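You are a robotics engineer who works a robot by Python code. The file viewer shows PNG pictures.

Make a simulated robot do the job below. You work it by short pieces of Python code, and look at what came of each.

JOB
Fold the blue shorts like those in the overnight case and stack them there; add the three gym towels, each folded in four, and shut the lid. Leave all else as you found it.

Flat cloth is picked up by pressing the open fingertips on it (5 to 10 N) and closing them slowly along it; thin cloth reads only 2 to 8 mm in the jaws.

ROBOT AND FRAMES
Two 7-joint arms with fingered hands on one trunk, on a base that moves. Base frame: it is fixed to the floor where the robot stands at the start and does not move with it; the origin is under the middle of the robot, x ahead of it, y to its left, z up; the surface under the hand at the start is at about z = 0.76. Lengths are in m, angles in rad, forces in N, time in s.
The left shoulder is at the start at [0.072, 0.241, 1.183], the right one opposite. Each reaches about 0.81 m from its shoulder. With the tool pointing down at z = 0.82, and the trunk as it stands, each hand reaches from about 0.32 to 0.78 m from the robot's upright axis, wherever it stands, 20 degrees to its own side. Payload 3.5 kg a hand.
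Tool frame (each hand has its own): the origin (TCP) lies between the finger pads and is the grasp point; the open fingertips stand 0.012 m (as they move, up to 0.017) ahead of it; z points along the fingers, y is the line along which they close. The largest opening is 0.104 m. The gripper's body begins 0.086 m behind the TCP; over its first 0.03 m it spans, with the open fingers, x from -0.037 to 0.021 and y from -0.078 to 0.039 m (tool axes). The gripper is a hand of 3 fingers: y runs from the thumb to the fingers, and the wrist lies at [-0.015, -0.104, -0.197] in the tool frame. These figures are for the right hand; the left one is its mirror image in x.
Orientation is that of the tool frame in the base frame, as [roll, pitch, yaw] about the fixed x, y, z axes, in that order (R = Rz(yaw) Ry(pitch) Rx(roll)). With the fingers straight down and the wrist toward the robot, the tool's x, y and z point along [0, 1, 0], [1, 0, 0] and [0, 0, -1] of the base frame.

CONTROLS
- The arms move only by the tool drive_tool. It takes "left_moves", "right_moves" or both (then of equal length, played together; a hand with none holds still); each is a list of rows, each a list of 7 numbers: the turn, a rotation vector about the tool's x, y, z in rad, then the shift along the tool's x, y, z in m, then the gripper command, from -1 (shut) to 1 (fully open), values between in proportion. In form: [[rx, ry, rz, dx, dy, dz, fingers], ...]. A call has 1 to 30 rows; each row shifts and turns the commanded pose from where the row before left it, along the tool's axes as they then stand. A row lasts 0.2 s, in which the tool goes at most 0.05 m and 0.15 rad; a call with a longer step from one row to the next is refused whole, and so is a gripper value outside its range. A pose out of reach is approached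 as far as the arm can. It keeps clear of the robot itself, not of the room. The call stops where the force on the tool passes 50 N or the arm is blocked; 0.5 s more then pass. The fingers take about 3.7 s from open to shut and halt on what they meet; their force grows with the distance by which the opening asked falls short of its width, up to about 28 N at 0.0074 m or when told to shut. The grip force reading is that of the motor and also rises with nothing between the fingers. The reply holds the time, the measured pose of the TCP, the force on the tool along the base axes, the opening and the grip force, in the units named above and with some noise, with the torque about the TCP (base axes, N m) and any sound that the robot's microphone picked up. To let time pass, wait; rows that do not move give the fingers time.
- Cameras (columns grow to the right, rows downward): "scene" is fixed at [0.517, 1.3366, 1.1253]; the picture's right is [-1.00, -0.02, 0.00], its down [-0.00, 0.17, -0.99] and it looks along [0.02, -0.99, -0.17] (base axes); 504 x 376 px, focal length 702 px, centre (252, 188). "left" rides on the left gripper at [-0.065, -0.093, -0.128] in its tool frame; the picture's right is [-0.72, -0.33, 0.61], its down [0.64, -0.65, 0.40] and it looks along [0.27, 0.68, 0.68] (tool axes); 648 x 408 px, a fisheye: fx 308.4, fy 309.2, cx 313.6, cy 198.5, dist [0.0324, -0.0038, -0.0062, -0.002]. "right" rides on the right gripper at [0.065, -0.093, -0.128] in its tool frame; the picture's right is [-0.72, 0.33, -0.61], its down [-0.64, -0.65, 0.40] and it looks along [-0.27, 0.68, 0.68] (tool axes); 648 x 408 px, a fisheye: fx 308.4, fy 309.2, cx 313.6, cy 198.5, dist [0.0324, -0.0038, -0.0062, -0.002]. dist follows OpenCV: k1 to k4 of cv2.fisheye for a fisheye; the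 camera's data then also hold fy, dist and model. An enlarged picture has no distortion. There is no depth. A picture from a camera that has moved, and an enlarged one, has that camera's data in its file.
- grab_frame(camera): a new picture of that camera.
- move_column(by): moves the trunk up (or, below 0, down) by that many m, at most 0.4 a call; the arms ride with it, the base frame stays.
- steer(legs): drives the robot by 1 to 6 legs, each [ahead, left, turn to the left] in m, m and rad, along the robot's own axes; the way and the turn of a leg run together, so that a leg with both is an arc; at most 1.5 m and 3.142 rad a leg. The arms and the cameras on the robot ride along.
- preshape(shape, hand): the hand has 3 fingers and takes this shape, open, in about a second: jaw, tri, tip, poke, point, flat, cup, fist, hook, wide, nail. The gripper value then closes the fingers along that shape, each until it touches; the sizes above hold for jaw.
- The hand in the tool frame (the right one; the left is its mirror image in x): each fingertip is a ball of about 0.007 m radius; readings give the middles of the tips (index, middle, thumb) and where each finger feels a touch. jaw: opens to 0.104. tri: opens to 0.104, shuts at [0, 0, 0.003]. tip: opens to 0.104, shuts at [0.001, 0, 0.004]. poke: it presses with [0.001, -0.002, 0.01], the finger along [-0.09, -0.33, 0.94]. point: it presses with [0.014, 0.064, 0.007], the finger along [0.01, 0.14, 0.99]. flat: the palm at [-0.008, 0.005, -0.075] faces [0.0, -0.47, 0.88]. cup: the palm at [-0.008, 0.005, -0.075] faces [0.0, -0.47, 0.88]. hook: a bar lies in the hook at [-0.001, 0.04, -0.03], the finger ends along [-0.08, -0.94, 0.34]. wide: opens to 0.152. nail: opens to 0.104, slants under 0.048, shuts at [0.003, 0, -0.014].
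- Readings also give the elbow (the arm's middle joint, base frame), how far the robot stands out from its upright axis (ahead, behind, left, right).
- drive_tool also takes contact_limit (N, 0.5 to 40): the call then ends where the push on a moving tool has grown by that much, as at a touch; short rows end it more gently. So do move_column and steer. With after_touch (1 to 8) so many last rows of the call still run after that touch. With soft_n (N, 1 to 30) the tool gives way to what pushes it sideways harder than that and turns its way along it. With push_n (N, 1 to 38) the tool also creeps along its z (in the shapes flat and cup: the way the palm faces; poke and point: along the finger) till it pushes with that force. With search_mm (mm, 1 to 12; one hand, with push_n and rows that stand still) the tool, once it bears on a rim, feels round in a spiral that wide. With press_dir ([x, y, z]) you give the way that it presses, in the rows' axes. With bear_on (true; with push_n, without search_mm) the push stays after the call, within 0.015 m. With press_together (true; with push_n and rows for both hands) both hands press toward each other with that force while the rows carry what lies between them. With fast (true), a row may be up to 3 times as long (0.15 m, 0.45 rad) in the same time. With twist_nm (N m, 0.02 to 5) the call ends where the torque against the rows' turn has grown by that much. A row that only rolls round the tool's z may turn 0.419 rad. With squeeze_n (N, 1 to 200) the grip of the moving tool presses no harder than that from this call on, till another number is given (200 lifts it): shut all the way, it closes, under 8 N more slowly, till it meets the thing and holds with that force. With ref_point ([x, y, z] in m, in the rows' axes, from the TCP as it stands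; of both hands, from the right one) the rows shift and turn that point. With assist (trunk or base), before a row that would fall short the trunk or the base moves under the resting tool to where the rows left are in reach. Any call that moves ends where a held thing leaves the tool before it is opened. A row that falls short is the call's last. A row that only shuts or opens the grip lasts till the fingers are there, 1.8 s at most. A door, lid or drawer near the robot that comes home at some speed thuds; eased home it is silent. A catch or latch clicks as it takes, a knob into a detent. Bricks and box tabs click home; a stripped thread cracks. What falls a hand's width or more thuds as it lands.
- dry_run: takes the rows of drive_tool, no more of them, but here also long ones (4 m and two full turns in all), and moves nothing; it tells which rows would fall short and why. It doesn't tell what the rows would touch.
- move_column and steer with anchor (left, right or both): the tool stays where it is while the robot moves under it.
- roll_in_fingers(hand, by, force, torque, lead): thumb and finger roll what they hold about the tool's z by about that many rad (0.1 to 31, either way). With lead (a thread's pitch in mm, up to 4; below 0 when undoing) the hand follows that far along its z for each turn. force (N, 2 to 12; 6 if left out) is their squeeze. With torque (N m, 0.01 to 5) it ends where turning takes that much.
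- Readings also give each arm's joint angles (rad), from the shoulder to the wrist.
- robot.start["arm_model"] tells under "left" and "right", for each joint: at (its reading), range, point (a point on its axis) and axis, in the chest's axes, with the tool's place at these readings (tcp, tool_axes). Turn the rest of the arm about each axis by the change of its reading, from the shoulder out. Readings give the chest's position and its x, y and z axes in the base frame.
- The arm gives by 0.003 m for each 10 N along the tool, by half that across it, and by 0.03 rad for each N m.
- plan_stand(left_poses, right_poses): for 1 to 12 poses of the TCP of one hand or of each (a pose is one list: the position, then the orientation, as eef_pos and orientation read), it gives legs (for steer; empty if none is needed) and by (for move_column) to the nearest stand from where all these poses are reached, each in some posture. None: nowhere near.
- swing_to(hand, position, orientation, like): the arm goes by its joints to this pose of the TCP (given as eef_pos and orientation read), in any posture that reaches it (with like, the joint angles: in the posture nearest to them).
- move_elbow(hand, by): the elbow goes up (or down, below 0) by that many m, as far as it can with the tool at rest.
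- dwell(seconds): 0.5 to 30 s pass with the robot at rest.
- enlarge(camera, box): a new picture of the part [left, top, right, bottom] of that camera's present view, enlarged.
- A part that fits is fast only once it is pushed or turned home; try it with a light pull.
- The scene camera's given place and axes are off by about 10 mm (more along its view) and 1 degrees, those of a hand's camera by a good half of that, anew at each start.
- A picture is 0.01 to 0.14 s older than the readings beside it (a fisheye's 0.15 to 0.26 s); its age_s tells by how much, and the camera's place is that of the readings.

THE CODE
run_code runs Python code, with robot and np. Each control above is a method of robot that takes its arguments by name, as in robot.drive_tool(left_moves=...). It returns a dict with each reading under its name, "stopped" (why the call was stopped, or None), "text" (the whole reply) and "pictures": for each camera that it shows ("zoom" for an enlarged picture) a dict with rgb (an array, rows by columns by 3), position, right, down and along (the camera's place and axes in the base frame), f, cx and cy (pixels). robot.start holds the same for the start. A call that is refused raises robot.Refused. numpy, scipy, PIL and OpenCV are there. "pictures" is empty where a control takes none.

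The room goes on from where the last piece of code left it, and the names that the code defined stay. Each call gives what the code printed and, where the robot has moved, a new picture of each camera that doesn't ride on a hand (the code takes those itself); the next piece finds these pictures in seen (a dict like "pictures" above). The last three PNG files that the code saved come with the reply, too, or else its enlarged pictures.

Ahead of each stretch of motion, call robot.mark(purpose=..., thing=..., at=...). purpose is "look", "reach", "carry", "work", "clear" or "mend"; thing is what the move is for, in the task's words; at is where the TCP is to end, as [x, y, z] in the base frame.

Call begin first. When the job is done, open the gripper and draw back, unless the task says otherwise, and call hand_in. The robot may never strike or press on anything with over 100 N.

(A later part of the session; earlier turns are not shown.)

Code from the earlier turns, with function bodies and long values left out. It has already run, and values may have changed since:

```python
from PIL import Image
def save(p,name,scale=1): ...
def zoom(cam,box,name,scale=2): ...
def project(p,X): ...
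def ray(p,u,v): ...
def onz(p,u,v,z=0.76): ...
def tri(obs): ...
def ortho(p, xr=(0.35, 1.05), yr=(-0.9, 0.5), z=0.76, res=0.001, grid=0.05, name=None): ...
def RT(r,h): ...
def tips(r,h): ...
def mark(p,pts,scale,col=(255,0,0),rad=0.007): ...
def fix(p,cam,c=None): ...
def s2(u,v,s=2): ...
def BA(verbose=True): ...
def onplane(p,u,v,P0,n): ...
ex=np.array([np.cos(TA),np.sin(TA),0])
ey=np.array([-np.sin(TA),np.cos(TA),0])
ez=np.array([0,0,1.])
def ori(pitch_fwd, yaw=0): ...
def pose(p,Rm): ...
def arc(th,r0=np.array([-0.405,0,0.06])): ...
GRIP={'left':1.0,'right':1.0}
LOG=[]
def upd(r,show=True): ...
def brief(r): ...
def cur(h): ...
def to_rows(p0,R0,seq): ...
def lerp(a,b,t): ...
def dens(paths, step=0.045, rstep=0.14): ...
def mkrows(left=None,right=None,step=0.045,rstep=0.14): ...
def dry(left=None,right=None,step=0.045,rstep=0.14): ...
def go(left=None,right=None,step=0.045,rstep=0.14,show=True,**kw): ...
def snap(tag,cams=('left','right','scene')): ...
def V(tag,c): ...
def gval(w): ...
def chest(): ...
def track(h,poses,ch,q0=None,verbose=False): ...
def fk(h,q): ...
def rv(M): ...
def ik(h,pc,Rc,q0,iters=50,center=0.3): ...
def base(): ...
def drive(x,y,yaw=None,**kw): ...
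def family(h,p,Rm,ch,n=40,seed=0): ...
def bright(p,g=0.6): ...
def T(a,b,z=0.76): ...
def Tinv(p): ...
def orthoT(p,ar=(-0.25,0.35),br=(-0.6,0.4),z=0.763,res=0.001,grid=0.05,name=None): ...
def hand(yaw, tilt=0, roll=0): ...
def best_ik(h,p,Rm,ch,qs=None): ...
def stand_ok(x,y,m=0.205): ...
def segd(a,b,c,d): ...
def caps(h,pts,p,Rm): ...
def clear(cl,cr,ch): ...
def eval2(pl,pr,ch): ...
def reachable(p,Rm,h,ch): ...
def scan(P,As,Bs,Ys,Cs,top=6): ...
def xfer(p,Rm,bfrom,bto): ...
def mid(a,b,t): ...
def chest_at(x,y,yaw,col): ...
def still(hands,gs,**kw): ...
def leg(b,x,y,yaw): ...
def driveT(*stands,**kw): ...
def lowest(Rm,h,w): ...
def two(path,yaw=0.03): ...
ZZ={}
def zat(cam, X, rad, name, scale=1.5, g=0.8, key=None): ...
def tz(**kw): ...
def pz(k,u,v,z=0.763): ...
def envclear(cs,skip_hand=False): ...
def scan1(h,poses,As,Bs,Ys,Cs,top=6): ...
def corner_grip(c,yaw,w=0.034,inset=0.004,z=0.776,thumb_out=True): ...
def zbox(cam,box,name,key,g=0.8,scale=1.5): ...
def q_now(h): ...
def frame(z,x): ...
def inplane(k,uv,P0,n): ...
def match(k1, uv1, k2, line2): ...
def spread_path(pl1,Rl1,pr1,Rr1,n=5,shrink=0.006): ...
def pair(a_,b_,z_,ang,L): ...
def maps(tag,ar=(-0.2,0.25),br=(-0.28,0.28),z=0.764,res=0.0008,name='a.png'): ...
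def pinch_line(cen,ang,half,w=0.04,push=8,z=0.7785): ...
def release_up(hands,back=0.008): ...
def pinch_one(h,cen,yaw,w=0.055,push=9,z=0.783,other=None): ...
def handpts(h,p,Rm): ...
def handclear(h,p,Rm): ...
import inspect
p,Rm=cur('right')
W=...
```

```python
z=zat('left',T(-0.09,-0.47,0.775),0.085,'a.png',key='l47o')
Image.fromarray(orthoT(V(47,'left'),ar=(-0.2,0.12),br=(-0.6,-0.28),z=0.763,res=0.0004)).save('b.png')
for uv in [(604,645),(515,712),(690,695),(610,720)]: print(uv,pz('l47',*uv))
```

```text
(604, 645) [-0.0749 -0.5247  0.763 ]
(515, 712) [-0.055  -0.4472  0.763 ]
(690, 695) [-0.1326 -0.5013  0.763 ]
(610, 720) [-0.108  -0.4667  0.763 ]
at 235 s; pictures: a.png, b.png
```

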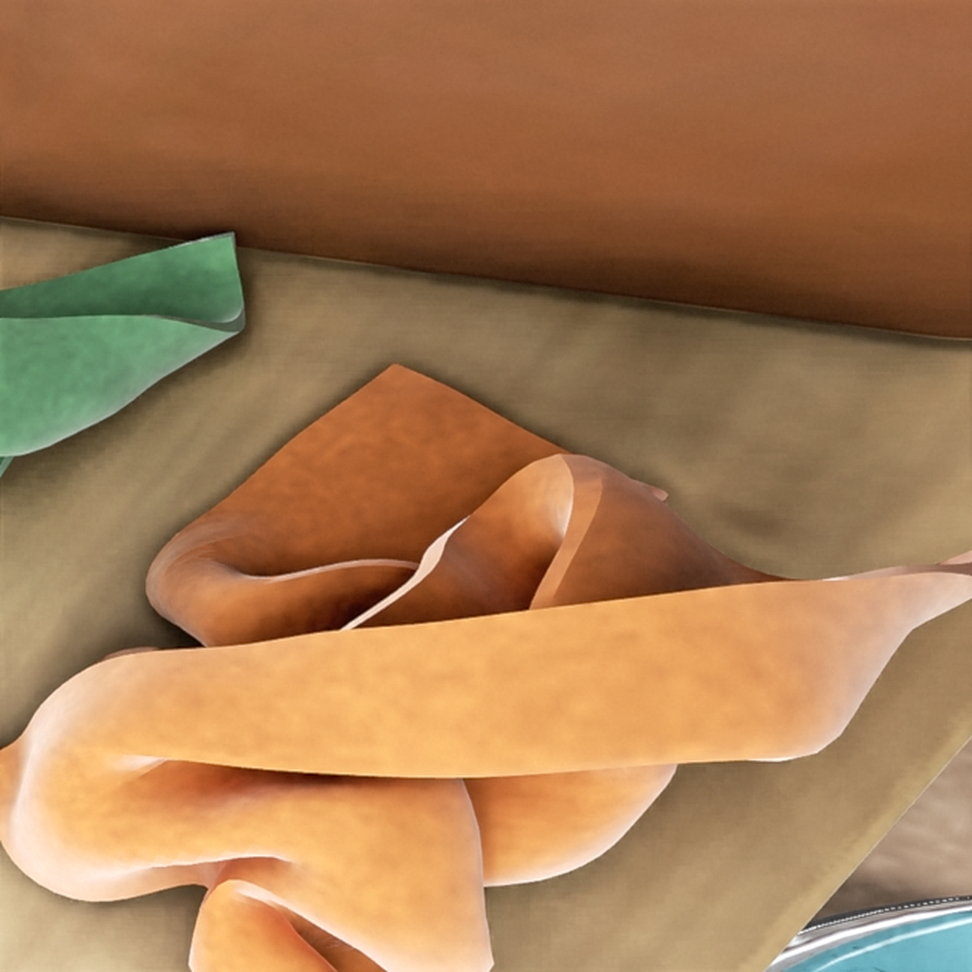

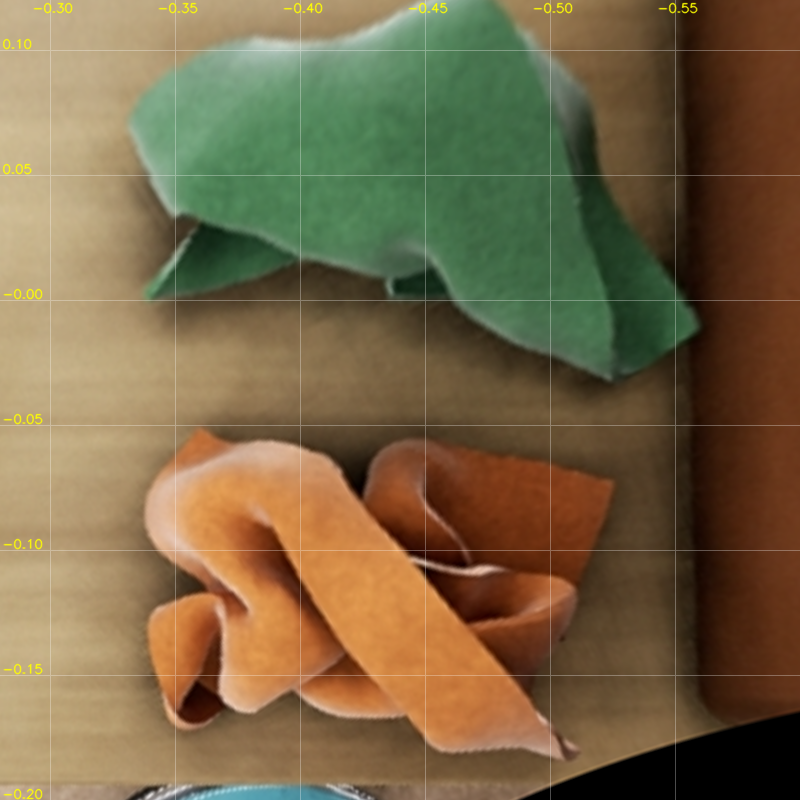

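```python
G,Rg,g=corner_grip((-0.0765,-0.5255),1.90,w=0.032,inset=0.007,thumb_out=False)
print(Tinv(G),handclear('left',G,Rg))
pr,Rr=cur('right')
WL=[(T(-0.06,-0.36,0.95),hand(-0.75),g),(G+0.10*ez+0.02*ey,Rg,g),(G+0.05*ez,Rg,g)]
WR=[(T(-0.089,-0.76,0.93),hand(np.pi/2,0.1,0.1),gval(0.034)),(T(-0.089,-0.765,0.98),hand(1.5,0.25,0.03),gval(0.04)),(T(-0.089,-0.77,1.0),hand(1.4,0.45),gval(0.04))]
t=dry(left=WL+[(G,)],right=WR+[(None,)])
if t.startswith('every'):
    robot.mark(purpose='reach',thing='orange gym towel',at=list(G))
    r=go(left=WL,right=WR,step=0.04)
    snap(48)
    zat('left',T(-0.08,-0.495,0.765),0.08,'a.png',key='l48o')
    zat('left',T(0.04,-0.44,0.78),0.13,'b.png',key='l48g')
```

```text
[-0.0864 -0.4966  0.776 ] (np.float64(0.018), 8)
12 rows: every row is in reach
left fingertips at the last pose, as now bent (base frame): [[0.543, -0.572, 0.772], [0.559, -0.567, 0.772], [0.535, -0.517, 0.773]]
right fingertips at the last pose, as now bent (base frame): [[0.523, -0.794, 1.007], [0.539, -0.798, 1.007], [0.518, -0.839, 0.986]]
t=237.9 stopped=None
 l p=[0.5412, -0.5444, 0.8257] o=[-3.136, 0.002, 0.274] F=[0.1, -0.3, 0.2] w=0.0330 g=0.1 q=[1.36, 0.47, -1.91, 1.82, 0.89, -0.58, 0.41]
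 r p=[0.5229, -0.8176, 1.0002] o=[2.693, -0.003, 2.92] F=[0.1, -0.3, 0.2] w=0.0394 g=0.1 q=[0.94, 1.45, -1.1, 1.86, 2.56, -0.96, -1.52]
 left joints allow a turn about the tool's z of: [0.175, -2.793] | right joints allow a turn about the tool's z of: [0.698, -2.443]
at 238 s; pictures: scene, a.png, b.png
```

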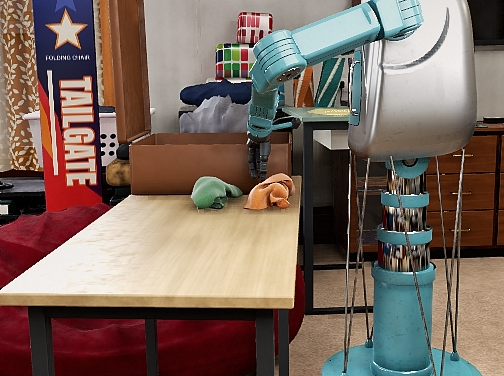

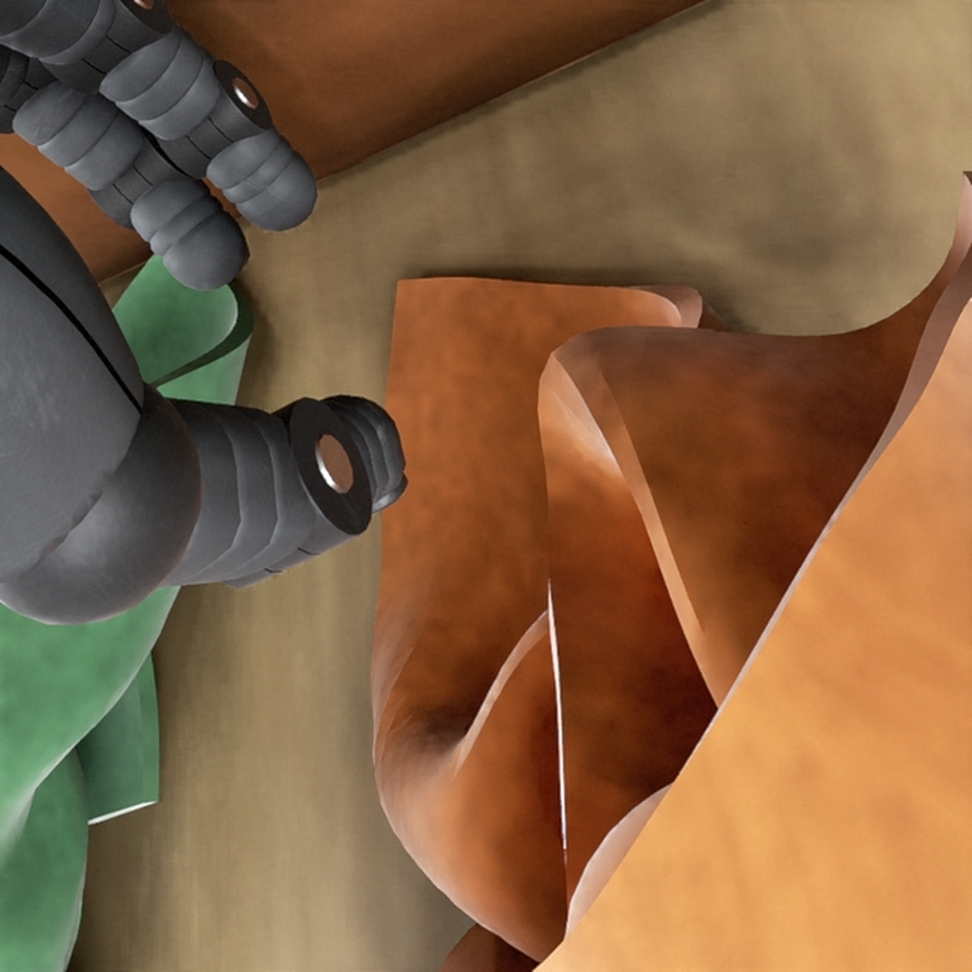

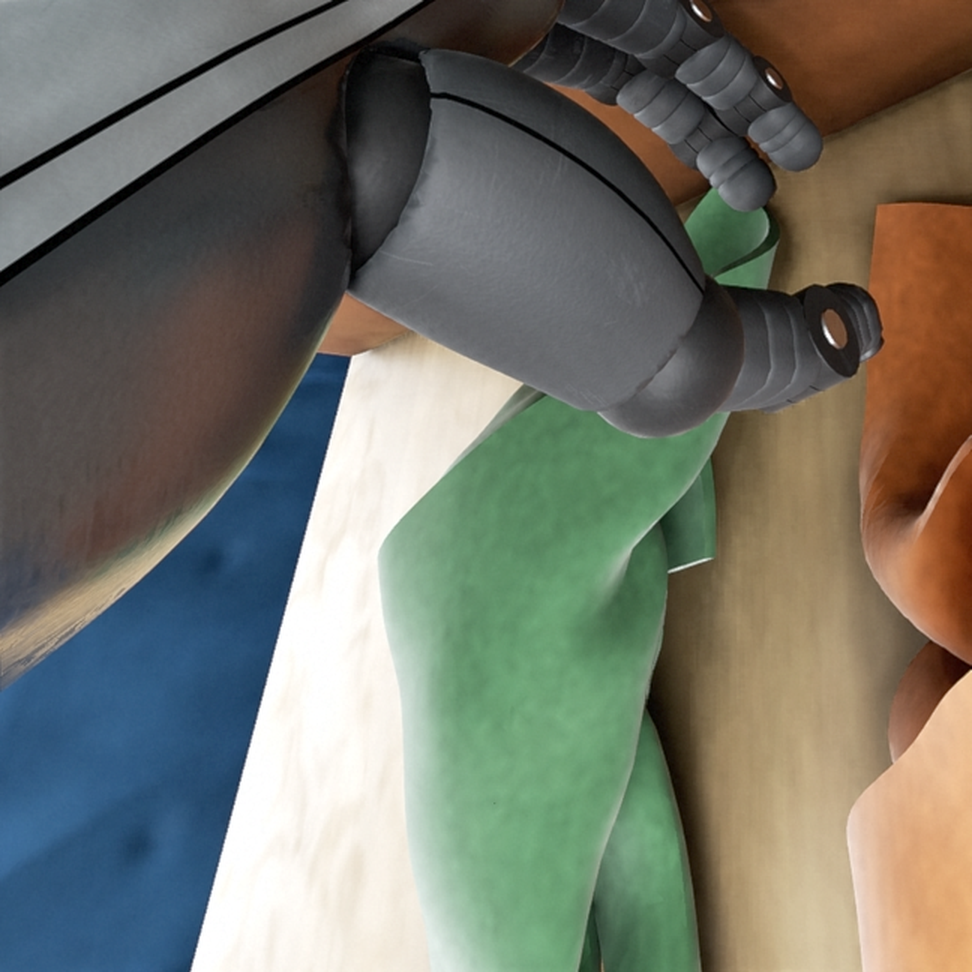

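```python
print(tz(l47o=(395,365),l48o=(399,281)), pz('l48o',399,281))
print(tz(l47o=(418,565),l48o=(549,615)), tz(l47o=(560,455),l48o=(556,352)))
from PIL import ImageDraw
def marks(key,pts,name,g=0.8):
    z=ZZ[key]; im=Image.fromarray(bright(z,g)['rgb'] if isinstance(bright(z,g),dict) else bright(z,g)); sc=z['sc']
    im=im.resize((int(im.width*sc),int(im.height*sc))); d=ImageDraw.Draw(im)
    for X in pts:
        u,v=project(z,X); r_=0.007/np.linalg.norm(X-z['position'])*z['f']*sc; u=(u+0.5)*sc-0.5; v=(v+0.5)*sc-0.5
        d.ellipse([u-r_,v-r_,u+r_,v+r_],outline=(0,255,255),width=2)
    im.save(name)
def tips(h,p,Rm,w):
    s=1 if h=='right' else -1
    return [p+Rm@np.array(v) for v in([0.006*s,w/2+0.007,0.004],[-0.011*s,w/2+0.007,0.004],[0,-w/2-0.008,0.003])]
tp=[np.array([*q[:2],0.764]) for q in tips('left',G,Rg,0.032)]
marks('l48o',tp,'a.png')
```

```text
(array([-0.0739, -0.5236,  0.7647]), 0.0003) [-0.0727 -0.5248  0.763 ]
(array([-0.1118, -0.4517,  0.8007]), 0.001) (array([-0.1198, -0.487 ,  0.8006]), 0.0001)
at 238 s; pictures: a.png
```

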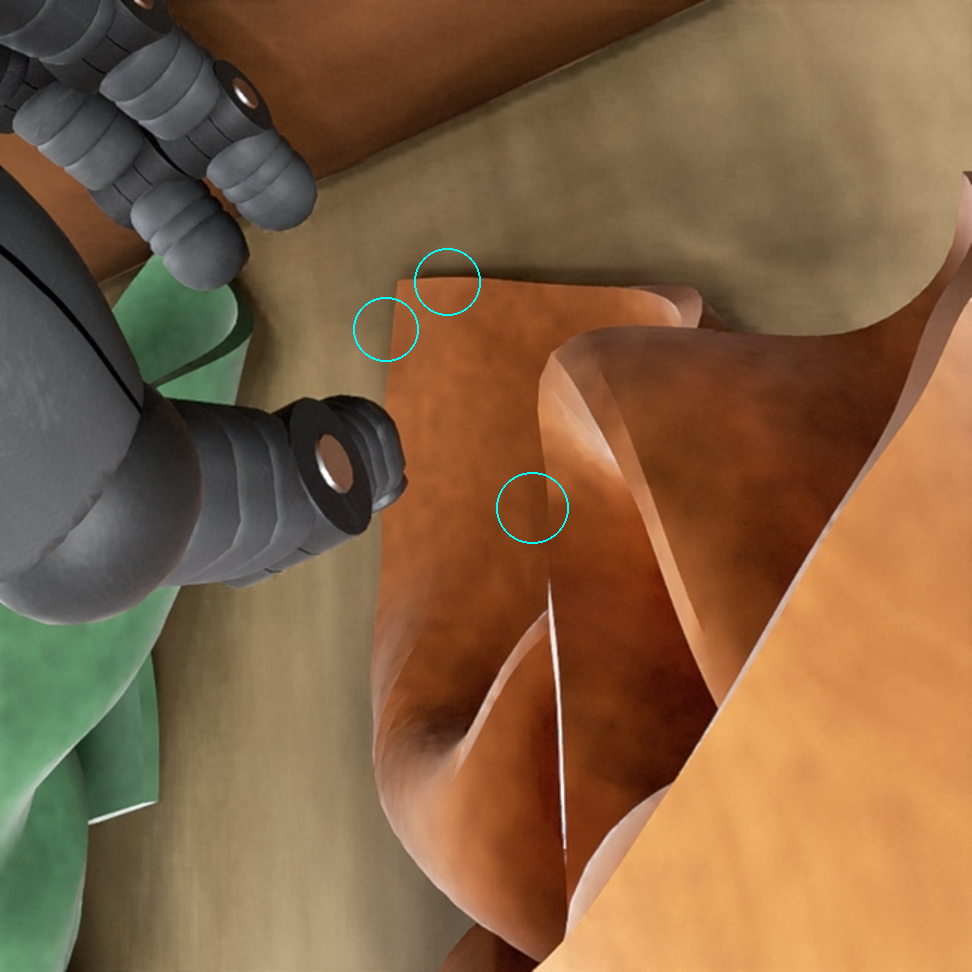

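```python
G2=G+0.005*(np.cos(2.0)*ex+np.sin(2.0)*ey)
robot.mark(purpose='reach',thing='orange gym towel',at=list(G2))
go(left=[(G2+0.02*ez,Rg,g),(G2+0.003*ez,)],step=[0.03,0.01],show=False)
robot.mark(purpose='work',thing='orange gym towel',at=list(G2))
still(['left'],[g]*5,push_n=8)
r=still(['left'],list(np.linspace(g,-1,8)[1:])+[-1],push_n=8)
print(r['text'][:900])
zat('left',cur('left')[0],0.06,'a.png',key='l49')
```

```text
t=240.6 stopped=None
 l p=[0.5397, -0.5419, 0.7748] o=[3.135, 0.002, 0.265] F=[-0.1, 2.0, 9.3] w=0.0290 g=0.2 q=[1.25, 0.44, -1.93, 1.69, 0.83, -0.48, 0.36]
 r p=[0.5225, -0.8179, 0.9994] o=[2.691, -0.002, 2.919] F=[0.3, -1.0, -0.4] w=0.0394 g=0.0 q=[0.94, 1.45, -1.11, 1.86, 2.56, -0.96, -1.52]
 left joints allow a turn about the tool's z of: [0.175, -2.269]
t=243.3 stopped=None
 l p=[0.5407, -0.5422, 0.7722] o=[3.135, 0.003, 0.267] F=[0.8, -1.3, 4.7] w=0.0044 g=28.3 q=[1.24, 0.44, -1.93, 1.68, 0.84, -0.48, 0.36]
 r p=[0.5227, -0.8182, 0.9993] o=[2.691, -0.003, 2.918] F=[-0.1, -0.4, -0.4] w=0.0394 g=0.1 q=[0.94, 1.45, -1.11, 1.86, 2.56, -0.96, -1.52]
 left joints allow a turn about the tool's z of: [0.175, -2.269]
t: 243.3
left_eef_pos: [0.5407, -0.5422, 0.7722]
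left_orientation: [3.135, 0.003, 0.267]
left_ft_force: [0.8, -1.3, 4.7]
left_mean force: [0.17, 0.39, 7.22]
left_torque: [0.08, 0.0, 0.03]
left_gripper_width: 0.0044
left_grasp_force: 28.3
left_shape: jaw
left_fingertips: [[-0.008, 0.0021, 0.0015], [0.0115, 0.003, 0.0011], [0.0005, 0.0055, -0.0029]]
left_joint angles: [1.244, 0.436, -1.932, 1.676, 0.836, -0.476, 0.358]
left_elbow: [0.482, -0.196, 1.104]
right_eef_pos: [0.5227, -0.8182, 0.9993]
right_orientation: [2.691, -0.003, 2.918]
right_ft_force: [-0.1, -0.4, -0.4]
right_mean force: [0.17, -0.82, -0.36]
right_torque: [0.1, -0.04, -0.07]
right_gripper_width: 0.0394
right_grasp_force: 0.1
right_shape: jaw
right_fingertips: [[0.0058, 0.0268, 0.0041], [-0.0104, 0.0268, 0.0042], [0.0003, -0.0281, 0.0029]]
right_joint angles: [0.937, 1.449, -1.107, 1.859, 2.564, -0.955, -1.524]
right_elbow:
at 244 s; pictures: scene, a.png
```

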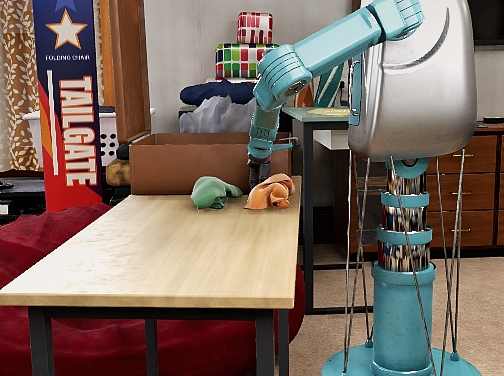

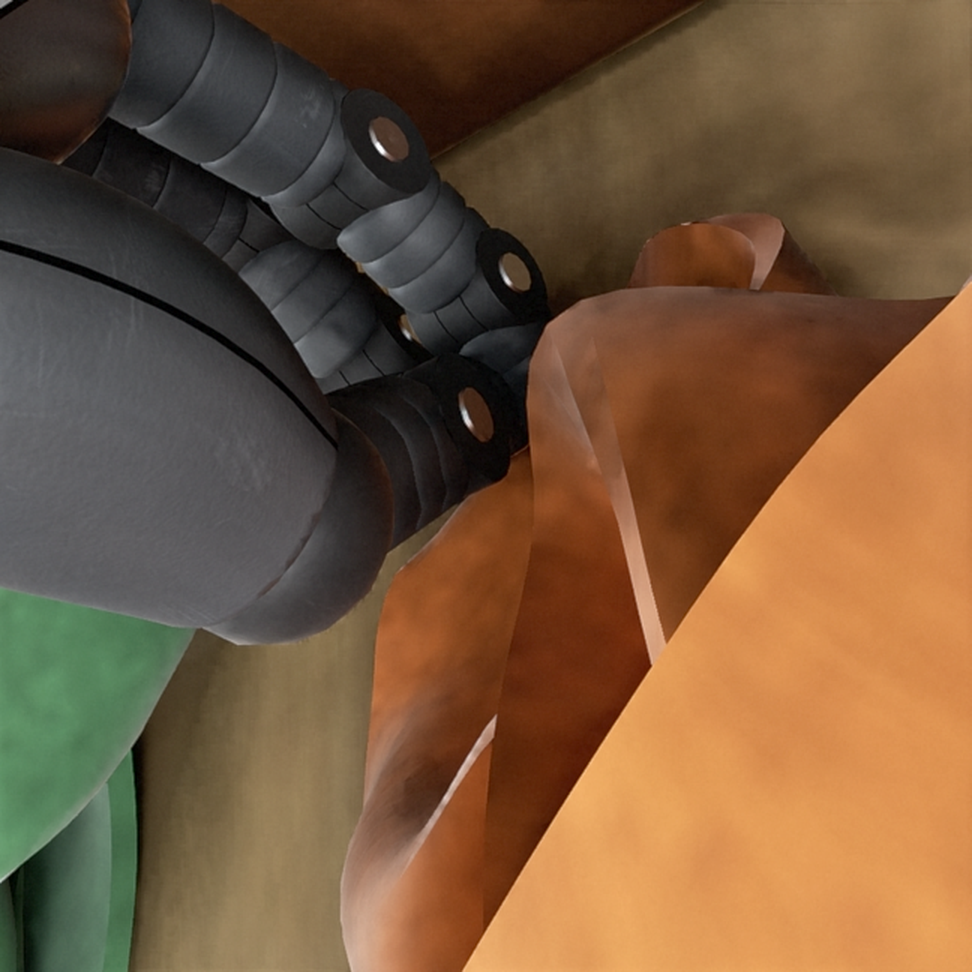

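```python
p,Rm=cur('left')
WL=[(p+0.03*ez,),(T(-0.088,-0.47,0.89),hand(-1.1)),(T(-0.08,-0.43,1.05),hand(-0.7,0.1)),(T(-0.04,-0.40,1.21),hand(-0.3,0.3))]
t=dry(left=WL)
if t.startswith('every'):
    robot.mark(purpose='carry',thing='orange gym towel',at=list(WL[-1][0]))
    r=go(left=WL,step=[0.015,0.03,0.04,0.04])
    snap(50)
    zat('scene',T(-0.04,-0.40,1.0),0.25,'a.png',key='s50')
    zat('right',T(-0.04,-0.40,1.0),0.25,'b.png',key='r50')
    zat('left',T(-0.04,-0.40,1.12),0.15,'c.png',key='l50')
```

```text
12 rows: every row is in reach
left fingertips at the last pose, as now bent (base frame): [[0.59, -0.459, 1.208], [0.599, -0.442, 1.209], [0.595, -0.451, 1.213]]
t=244.5 stopped=stopped in row 3 (left hand): the held thing left the tool; the commanded pose is now the measured one
 l p=[0.5396, -0.5359, 0.8175] o=[3.135, 0.002, 0.293] F=[-0.2, -0.7, -0.5] w=0.0000 g=27.6 q=[1.31, 0.5, -1.88, 1.83, 0.84, -0.58, 0.41]
 r p=[0.5227, -0.8179, 0.9996] o=[2.691, -0.002, 2.917] F=[-0.2, -1.4, -0.2] w=0.0394 g=0.1 q=[0.94, 1.45, -1.11, 1.86, 2.56, -0.96, -1.52]
 left joints allow a turn about the tool's z of: [0.175, -1.92] | stopped in row 3 (left hand): the held thing left the tool; the commanded pose is now the measured one
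Traceback (most recent call last):
  File "code90", line 10, in <module>
    zat('left',T(-0.04,-0.40,1.12),0.15,'c.png',key='l50')
    ~~~^^^^^^^^^^^^^^^^^^^^^^^^^^^^^^^^^^^^^^^^^^^^^^^^^^^
  File "code58", line 8, in zat
    z=fix(robot.enlarge(camera=cam,box=box)['pictures']['zoom'],cam)
          ~~~~~~~~~~~~~^^^^^^^^^^^^^^^^^^^^
Refused: -9801 is not a number from 0 to 648
at 245 s; pictures: scene, a.png, b.png
```

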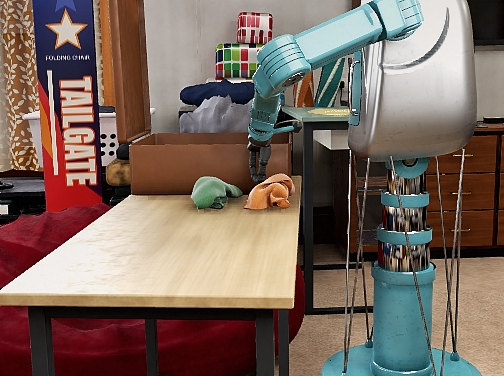

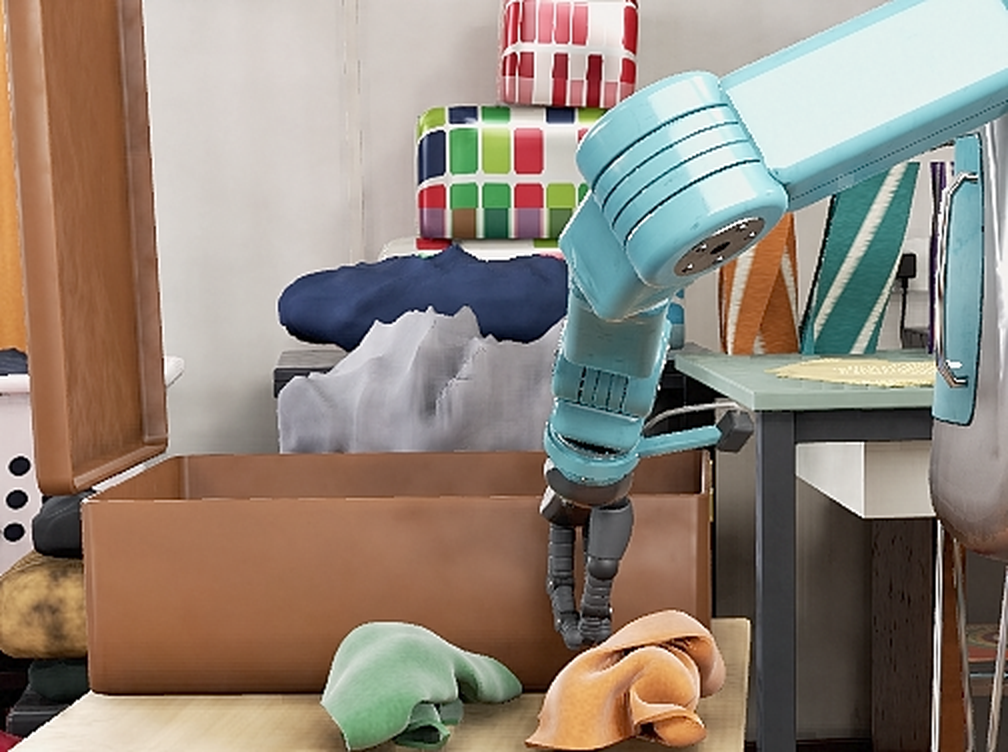

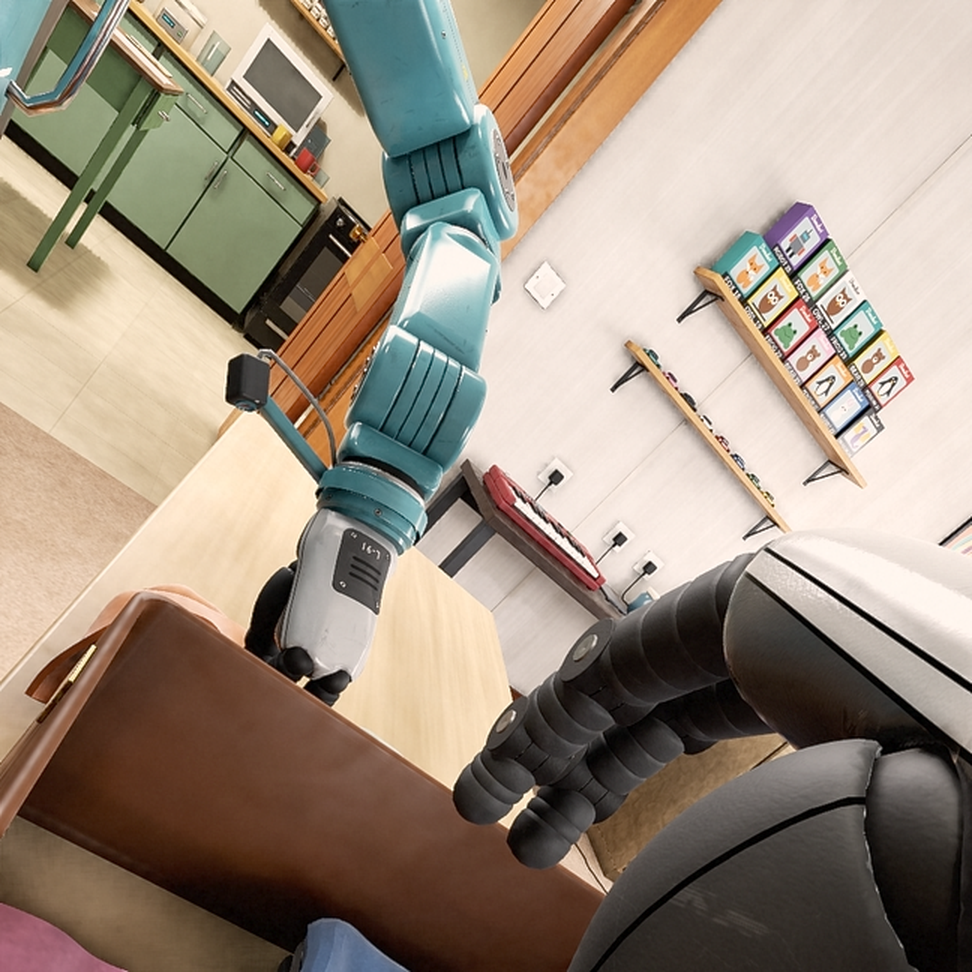

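```python
zat('left',T(-0.085,-0.495,0.77),0.07,'a.png',key='l50')
for l in LOG:
    if 'grasp_force: 2' in l:
        ls=l.split('\n'); print([x for x in ls if x.startswith('t:') or 'fingertips' in x or 'width' in x or 'touch' in x][:7])
```

```text
4, 0.0011]]', 'right_touch: [[0.0066, 0.0064, -0.0116], -, [0.0001, -0.0031, -0.0046]]']
['t: 20.6', 'left_gripper_width: 0.1036', 'left_fingertips: [[-0.0063, 0.0576, 0.0037], [0.0111, 0.0592, 0.0041], [0.0001, -0.0594, 0.0028]]', 'right_gripper_width: 0.0', 'right_fingertips: [[0.0057, 0.0031, 0.004], [-0.0088, -0.0017, 0.0005], [0.0008, -0.0042, 0.0013]]', 'right_touch: [[0.0076, 0.0072, -0.014], -, -]']
['t: 28.1', 'left_gripper_width: 0.1036', 'left_fingertips: [[-0.0063, 0.0576, 0.0037], [0.0111, 0.0592, 0.0041], [0.0001, -0.0594, 0.0028]]', 'right_gripper_width: 0.0', 'right_fingertips: [[0.0061, 0.0018, 0.0043], [-0.0111, -0.0029, -0.0002], [0.0002, -0.0054, 0.0022]]', 'right_touch: [[0.0066, 0.0043, -0.0125], -, [-0.0003, -0.0057, -0.006]]']
['t: 29.7', 'left_gripper_width: 0.1036', 'left_fingertips: [[-0.0063, 0.0576, 0.0037], [0.0111, 0.0592, 0.0041], [0.0001, -0.0594, 0.0028]]', 'right_gripper_width: 0.0', 'right_fingertips: [[0.0061, 0.0031, 0.0039], [-0.0086, -0.0029, -0.0004], [0.0007, -0.0052, 0.0021]]', 'right_touch: [[0.0063, 0.0046, -0.012], -, [0.001, -0.005, -0.0057]]']
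['t: 60.6', 'left_gripper_width: 0.0068', 'left_fingertips: [[-0.0123, 0.0064, 0.0024], [0.011, 0.0096, 0.0021], [-0.0001, -0.0052, -0.0008]]', 'right_gripper_width: 0.0064', 'right_fingertips: [[0.0069, 0.0094, 0.0026], [-0.0117, 0.0068, 0.0022], [0.0001, -0.0028, 0.0003]]']
['t: 63.6', 'left_gripper_width: 0.002', 'left_fingertips: [[-0.0077, 0.0059, 0.0025], [0.0114, 0.0093, 0.0039], [0.0039, -0.0039, 0.0009]]', 'right_gripper_width: 0.0033', 'right_fingertips: [[0.0067, 0.0096, 0.0045], [-0.0103, 0.0069, 0.0033], [0.0009, -0.0015, -0.0006]]']
['t: 70.4', 'left_gripper_width: 0.002', 'left_fingertips: [[-0.0077, 0.0059, 0.0025], [0.0107, 0.0094, 0.0032], [0.0039, -0.0039, 0.0009]]', 'right_gripper_width: 0.0033', 'right_fingertips: [[0.0067, 0.0096, 0.0045], [-0.0103, 0.0069, 0.0033], [0.001, -0.0014, 0.0009]]']
['t: 97.1', 'left_gripper_width: 0.0119', 'left_fingertips: [[-0.0052, 0.012, 0.0026], [0.0093, 0.0115, 0.0032], [-0.0022, -0.0053, -0.0009]]', 'right_gripper_width: 0.0095', 'right_fingertips: [[0.0115, 0.0085, 0.0022], [-0.0106, 0.0101, 0.0016], [0.0024, -0.0059, -0.0003]]']
['t: 104.6', 'left_gripper_width: 0.0044', 'left_fingertips: [[-0.0075, 0.0109, 0.0034], [0.0111, 0.0101, 0.0039], [-0.0008, -0.006, 0.0021]]', 'right_gripper_width: 0.0062', 'right_fingertips: [[0.0087, 0.0101, 0.0035], [-0.0113, 0.0089, 0.0029], [0.001, -0.0039, 0.0005]]']
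['t: 112.5', 'left_gripper_width: 0.0044', 'left_fingertips: [[-0.0039, 0.0094, 0.0035], [0.0111, 0.0101, 0.0039], [-0.0003, -0.0054, 0.002]]', 'right_gripper_width: 0.0055', 'right_fingertips: [[0.0049, 0.0112, 0.0042], [-0.0126, 0.0081, 0.0028], [-0.0016, -0.0035, 0.0001]]']
['t: 118.8', 'left_gripper_width: 0.0044', 'left_fingertips: [[-0.0039, 0.0094, 0.0035], [0.0111, 0.0101, 0.0039], [-0.0003, -0.0054, 0.002]]', 'right_gripper_width: 0.0055', 'right_fingertips: [[0.0049, 0.0112, 0.0042], [-0.0126, 0.0081, 0.0028], [-0.0016, -0.0035, 0.0001]]']
['t: 121.6', 'left_gripper_width: 0.0042', 'left_fingertips: [[-0.0039, 0.0094, 0.0035], [0.0111, 0.0101, 0.0039], [-0.0003, -0.0054, 0.002]]', 'right_gripper_width: 0.0055', 'right_fingertips: [[0.0049, 0.0112, 0.0042], [-0.0126, 0.0081, 0.0028], [-0.0016, -0.0035, 0.0001]]']
['t: 124.2', 'left_gripper_width: 0.0042', 'left_fingertips: [[-0.0039, 0.0094, 0.0035], [0.0111, 0.0101, 0.0039], [-0.0003, -0.0054, 0.002]]', 'right_gripper_width: 0.0055', 'right_fingertips: [[0.0049, 0.0112, 0.0042], [-0.0126, 0.0081, 0.0028], [-0.0016, -0.0035, 0.0001]]']
['t: 142.6', 'left_gripper_width: 0.0077', 'left_fingertips: [[-0.0099, 0.0099, 0.0031], [0.0105, 0.0107, 0.0036], [-0.0033, -0.0061, 0.001]]', 'right_gripper_width: 0.0493', 'right_fingertips: [[0.0057, 0.0315, 0.0038], [-0.011, 0.0319, 0.0039], [0.0, -0.0328, 0.0019]]']
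['t: 146.7', 'left_gripper_width: 0.0044', 'left_fingertips: [[-0.006, 0.0117, 0.0032], [0.012, 0.0095, 0.0038], [0.0001, -0.0046, 0.0028]]', 'right_gripper_width: 0.0493', 'right_fingertips: [[0.0057, 0.0315, 0.0038], [-0.011, 0.0319, 0.0039], [0.0, -0.0328, 0.0019]]']
['t: 166.3', 'left_gripper_width: 0.0042', 'left_fingertips: [[-0.007, 0.0091, 0.0027], [0.0109, 0.0105, 0.0035], [0.0029, -0.0046, 0.0014]]', 'right_gripper_width: 0.0594', 'right_fingertips: [[0.0057, 0.0374, 0.0036], [-0.0112, 0.0374, 0.0048], [-0.0004, -0.0362, 0.0034]]']
['t: 173.5', 'left_gripper_width: 0.0042', 'left_fingertips: [[-0.007, 0.0091, 0.0027], [0.0109, 0.0105, 0.0035], [0.0029, -0.0046, 0.0014]]', 'right_gripper_width: 0.0284', 'right_fingertips: [[0.0062, 0.0186, 0.0025], [-0.0109, 0.0214, 0.0024], [0.0003, -0.0173, 0.0012]]']
['t: 175.6', 'left_gripper_width: 0.0042', 'left_fingertips: [[-0.007, 0.0091, 0.0027], [0.0109, 0.0105, 0.0035], [0.0029, -0.0046, 0.0014]]', 'right_gripper_width: 0.0', 'right_fingertips: [[0.0062, 0.0017, 0.0036], [-0.0103, 0.0011, 0.0036], [0.001, -0.0095, 0.0026]]']
['t: 178.9', 'left_gripper_width: 0.004', 'left_fingertips: [[-0.0061, 0.0082, 0.0023], [0.0109, 0.0106, 0.0041], [0.0029, -0.0046, 0.0014]]', 'right_gripper_width: 0.0', 'right_fingertips: [[0.0062, 0.0017, 0.0036], [-0.0123, -0.0001, 0.0041], [-0.0012, -0.0079, 0.0028]]']
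['t: 187.7', 'left_gripper_width: 0.0037', 'left_fingertips: [[-0.0061, 0.0082, 0.0023], [0.0109, 0.0106, 0.0041], [0.0045, -0.0037, 0.0005]]', 'right_gripper_width: 0.0', 'right_fingertips: [[0.0062, 0.0017, 0.0036], [-0.0123, -0.0001, 0.0041], [-0.0012, -0.0079, 0.0028]]']
['t: 198.9', 'left_gripper_width: 0.0081', 'left_fingertips: [[-0.0042, 0.01, 0.0033], [0.0112, 0.0088, 0.0019], [0.0011, -0.0063, 0.0002]]', 'right_gripper_width: 0.0066', 'right_fingertips: [[0.0132, 0.0053, 0.0025], [-0.0098, 0.0078, 0.0019], [0.002, -0.0046, 0.0003]]']
['t: 201.4', 'left_gripper_width: 0.0044', 'left_fingertips: [[-0.0064, 0.0089, 0.005], [0.0124, 0.0087, 0.0024], [0.0005, -0.0046, 0.0007]]', 'right_gripper_width: 0.0018', 'right_fingertips: [[0.0078, 0.0069, 0.003], [-0.011, 0.0079, 0.0041], [-0.0013, -0.0025, 0.0008]]']
['t: 206.8', 'left_gripper_width: 0.0044', 'left_fingertips: [[-0.0069, 0.0095, 0.0049], [0.0124, 0.0087, 0.0024], [0.0005, -0.0046, 0.0007]]', 'right_gripper_width: 0.0018', 'right_fingertips: [[0.006, 0.0073, 0.0032], [-0.011, 0.0079, 0.0041], [-0.0013, -0.0025, 0.0008]]']
['t: 217.9', 'left_gripper_width: 0.0392', 'left_fingertips: [[-0.0061, 0.0272, 0.0037], [0.0113, 0.0272, 0.0042], [0.0013, -0.0283, 0.0036]]', 'right_gripper_width: 0.0112', 'right_fingertips: [[0.0104, 0.0112, 0.0024], [-0.01, 0.0119, 0.0028], [0.0034, -0.0077, 0.0006]]']
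['t: 220.6', 'left_gripper_width: 0.0392', 'left_fingertips: [[-0.0061, 0.0272, 0.0037], [0.0113, 0.0272, 0.0042], [0.0013, -0.0283, 0.0036]]', 'right_gripper_width: 0.0066', 'right_fingertips: [[0.0063, 0.0102, 0.003], [-0.0122, 0.0112, 0.0028], [-0.0008, -0.0091, 0.0027]]']
['t: 223.2', 'left_gripper_width: 0.0392', 'left_fingertips: [[-0.0061, 0.0272, 0.0037], [0.0113, 0.0272, 0.0042], [0.0013, -0.0283, 0.0036]]', 'right_gripper_width: 0.0062', 'right_fingertips: [[0.0076, 0.0107, 0.004], [-0.0116, 0.0123, 0.0042], [-0.0022, -0.0084, 0.0022]]']
['t: 233.9', 'left_gripper_width: 0.0392', 'left_fingertips: [[-0.0061, 0.0272, 0.0037], [0.0113, 0.0272, 0.0042], [0.0013, -0.0283, 0.0036]]', 'right_gripper_width: 0.0055', 'right_fingertips: [[0.0083, 0.0092, 0.0031], [-0.0119, 0.0104, 0.0037], [-0.0013, -0.009, 0.0021]]']
['t: 243.3', 'left_gripper_width: 0.0044', 'left_fingertips: [[-0.008, 0.0021, 0.0015], [0.0115, 0.003, 0.0011], [0.0005, 0.0055, -0.0029]]', 'right_gripper_width: 0.0394', 'right_fingertips: [[0.0058, 0.0268, 0.0041], [-0.0104, 0.0268, 0.0042], [0.0003, -0.0281, 0.0029]]']
['t: 244.5', 'left_gripper_width: 0.0', 'left_fingertips: [[-0.0062, 0.0004, 0.0029], [0.0131, 0.0016, 0.0045], [0.0026, 0.0042, 0.0008]]', 'right_gripper_width: 0.0394', 'right_fingertips: [[0.0058, 0.0268, 0.0041], [-0.0104, 0.0268, 0.0042], [0.0003, -0.0281, 0.0029]]']
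at 245 s; pictures: a.png
```

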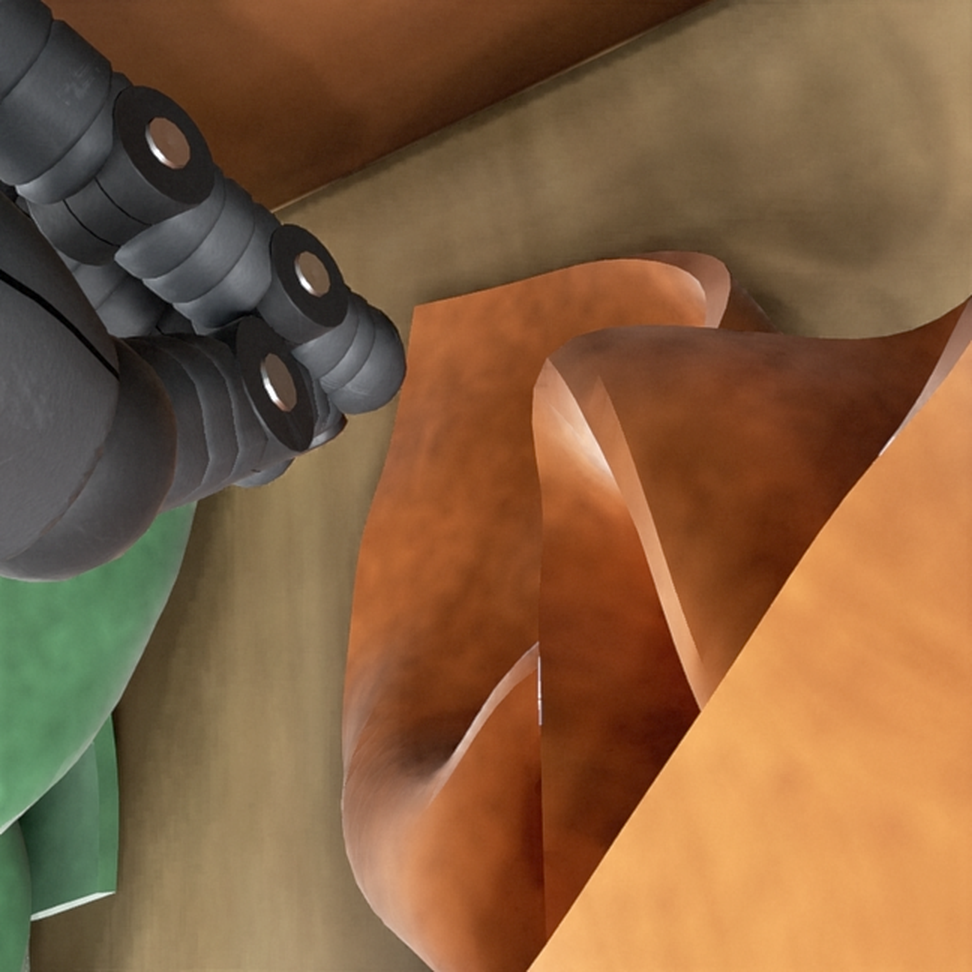

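```python
zat('left',T(-0.165,-0.48,0.785),0.06,'a.png',key='l50b')
zat('right',T(-0.17,-0.49,0.785),0.07,'b.png',key='r50b')
zat('scene',T(-0.13,-0.46,0.79),0.09,'c.png',key='s50b')
print(pz('l50',414,306,0.765))
```

```text
[-0.076  -0.5223  0.765 ]
at 245 s; pictures: a.png, b.png, c.png
```

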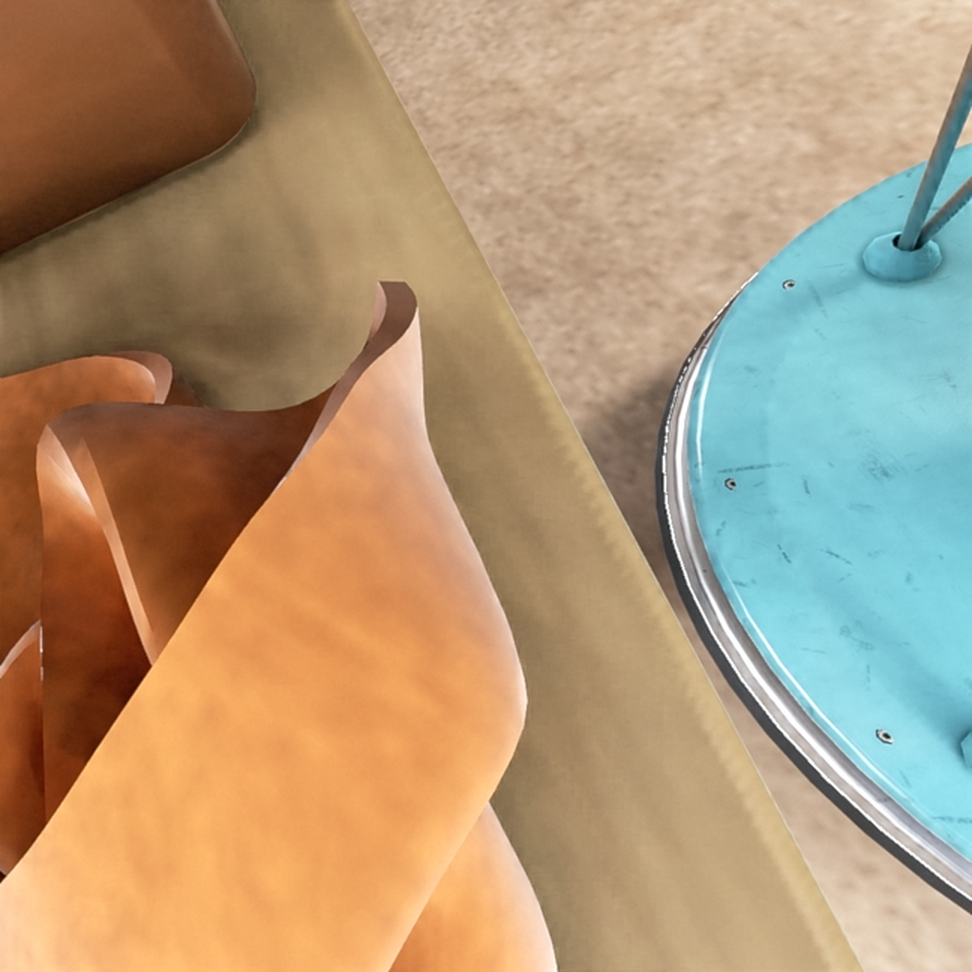

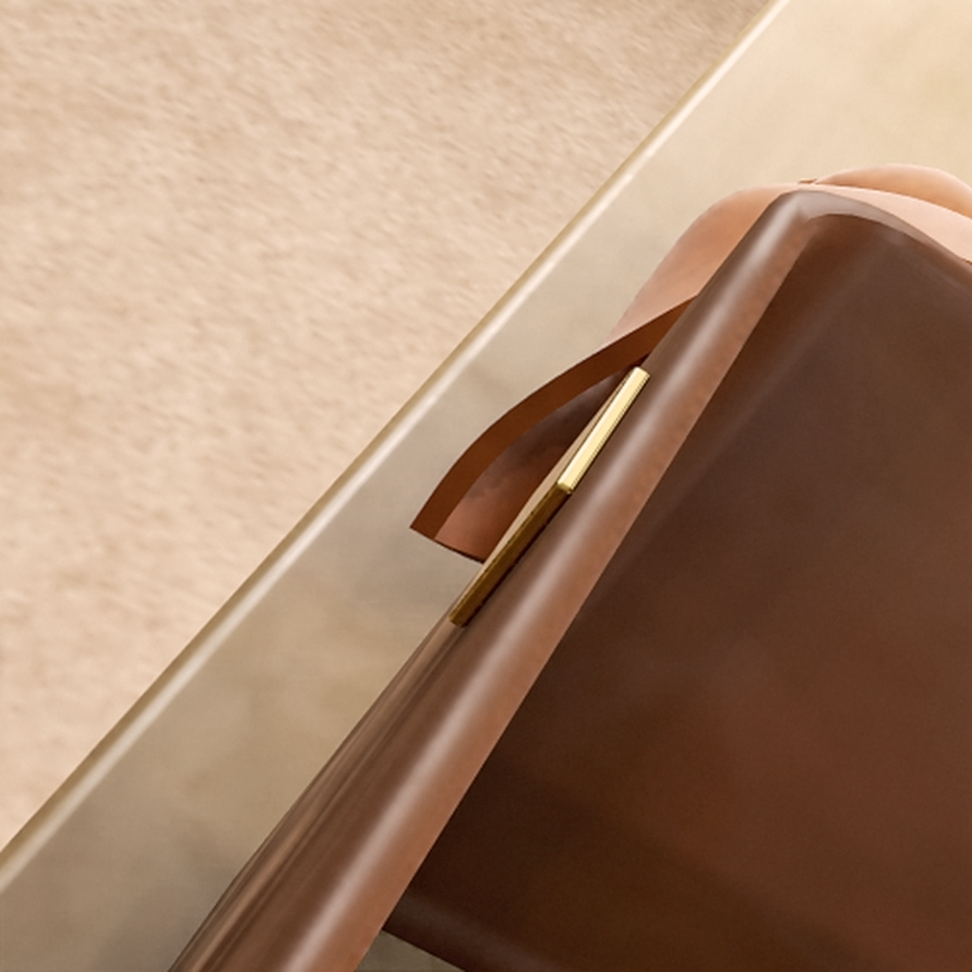

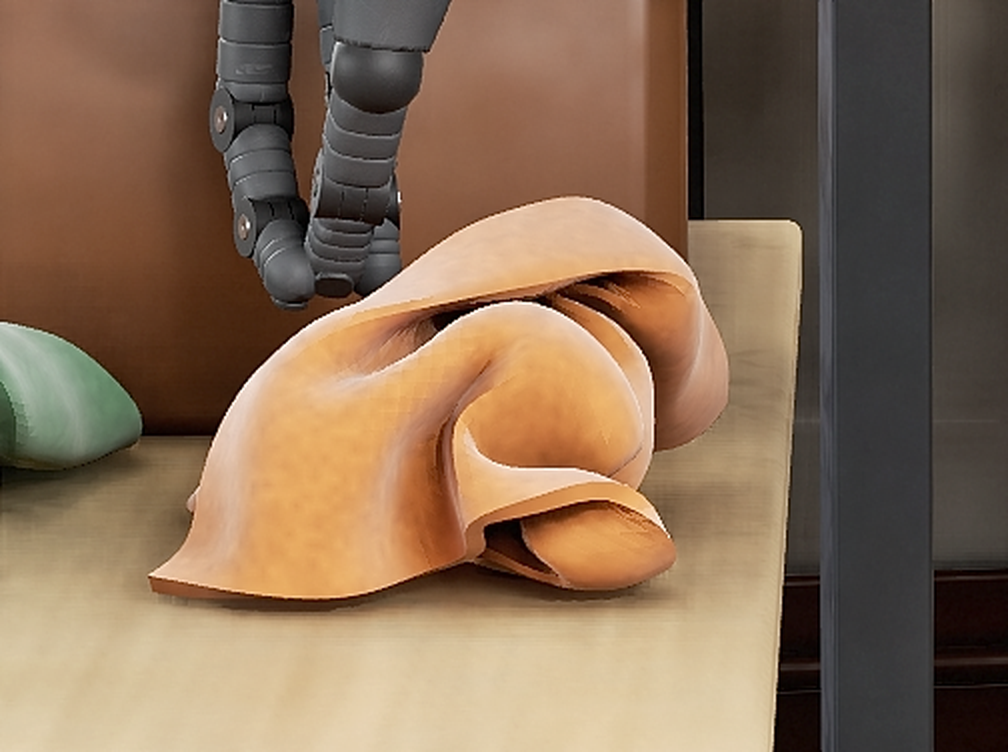

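```python
print(tz(l50b=(393,283),r50b=(421,533)))
line=[(393,283),(398,310),(380,345),(350,380),(320,425),(285,480),(250,520),(200,595),(150,670)]
for uv in [(445,490),(480,450),(530,408),(590,368),(650,335),(690,310)]:
    print(uv,match('r50b',uv,'l50b',line))
print('lower edge',tz(l50b=(340,385),r50b=(482,560)))
for uv in [(330,388),(300,405),(260,410),(200,408)]: print(uv,pz('l50b',*uv,0.763))
```

```text
(array([-0.1799, -0.5042,  0.7776]), 0.0003)
(445, 490) [ 0.4461 -0.5483  0.7882]
(480, 450) [ 0.4469 -0.5427  0.7941]
(530, 408) [ 0.4494 -0.5311  0.7976]
(590, 368) [ 0.4538 -0.5137  0.7984]
(650, 335) [ 0.4594 -0.4929  0.7967]
(690, 310) [ 0.463  -0.4788  0.7966]
lower edge (array([-0.1674, -0.4917,  0.7698]), 0.0031)
(330, 388) [-0.1616 -0.4942  0.763 ]
(300, 405) [-0.1553 -0.4925  0.763 ]
(260, 410) [-0.1477 -0.4939  0.763 ]
(200, 408) [-0.1359 -0.4981  0.763 ]
at 245 s; pictures: none, as the robot has not moved
```

```python
def matchp(k1,uv,k2,line):
    L=np.array(line,float); best=None
    for i in range(len(L)-1):
        for t in np.linspace(0,1,12):
            q=L[i]+(L[i+1]-L[i])*t
            X,e=tri([(ZZ[k1],*s2(*uv,ZZ[k1]['sc'])),(ZZ[k2],*s2(*q,ZZ[k2]['sc']))])
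            if best is None or max(e)<best[1]: best=(np.round(Tinv(X),4),round(max(e),4),np.round(q))
    return best
for uv in [(445,490),(480,450),(530,408),(590,368),(650,335),(690,310)]:
    print(uv,matchp('r50b',uv,'l50b',line))
print(Tinv(ZZ['l50b']['position']))
```

```text
(445, 490) (array([-0.1805, -0.5008,  0.7847]), 0.0007, array([393., 283.]))
(480, 450) (array([-0.1804, -0.4972,  0.7921]), 0.0004, array([393., 283.]))
(530, 408) (array([-0.1789, -0.4892,  0.7983]), 0.0, array([396., 313.]))
(590, 368) (array([-0.1756, -0.4819,  0.806 ]), 0.0, array([380., 345.]))
(650, 335) (array([-0.1714, -0.4755,  0.8135]), 0.0001, array([353., 377.]))
(690, 310) (array([-0.169 , -0.4709,  0.819 ]), 0.0, array([336., 400.]))
[-0.1841 -0.4271  0.9388]
at 245 s; pictures: none, as the robot has not moved
```

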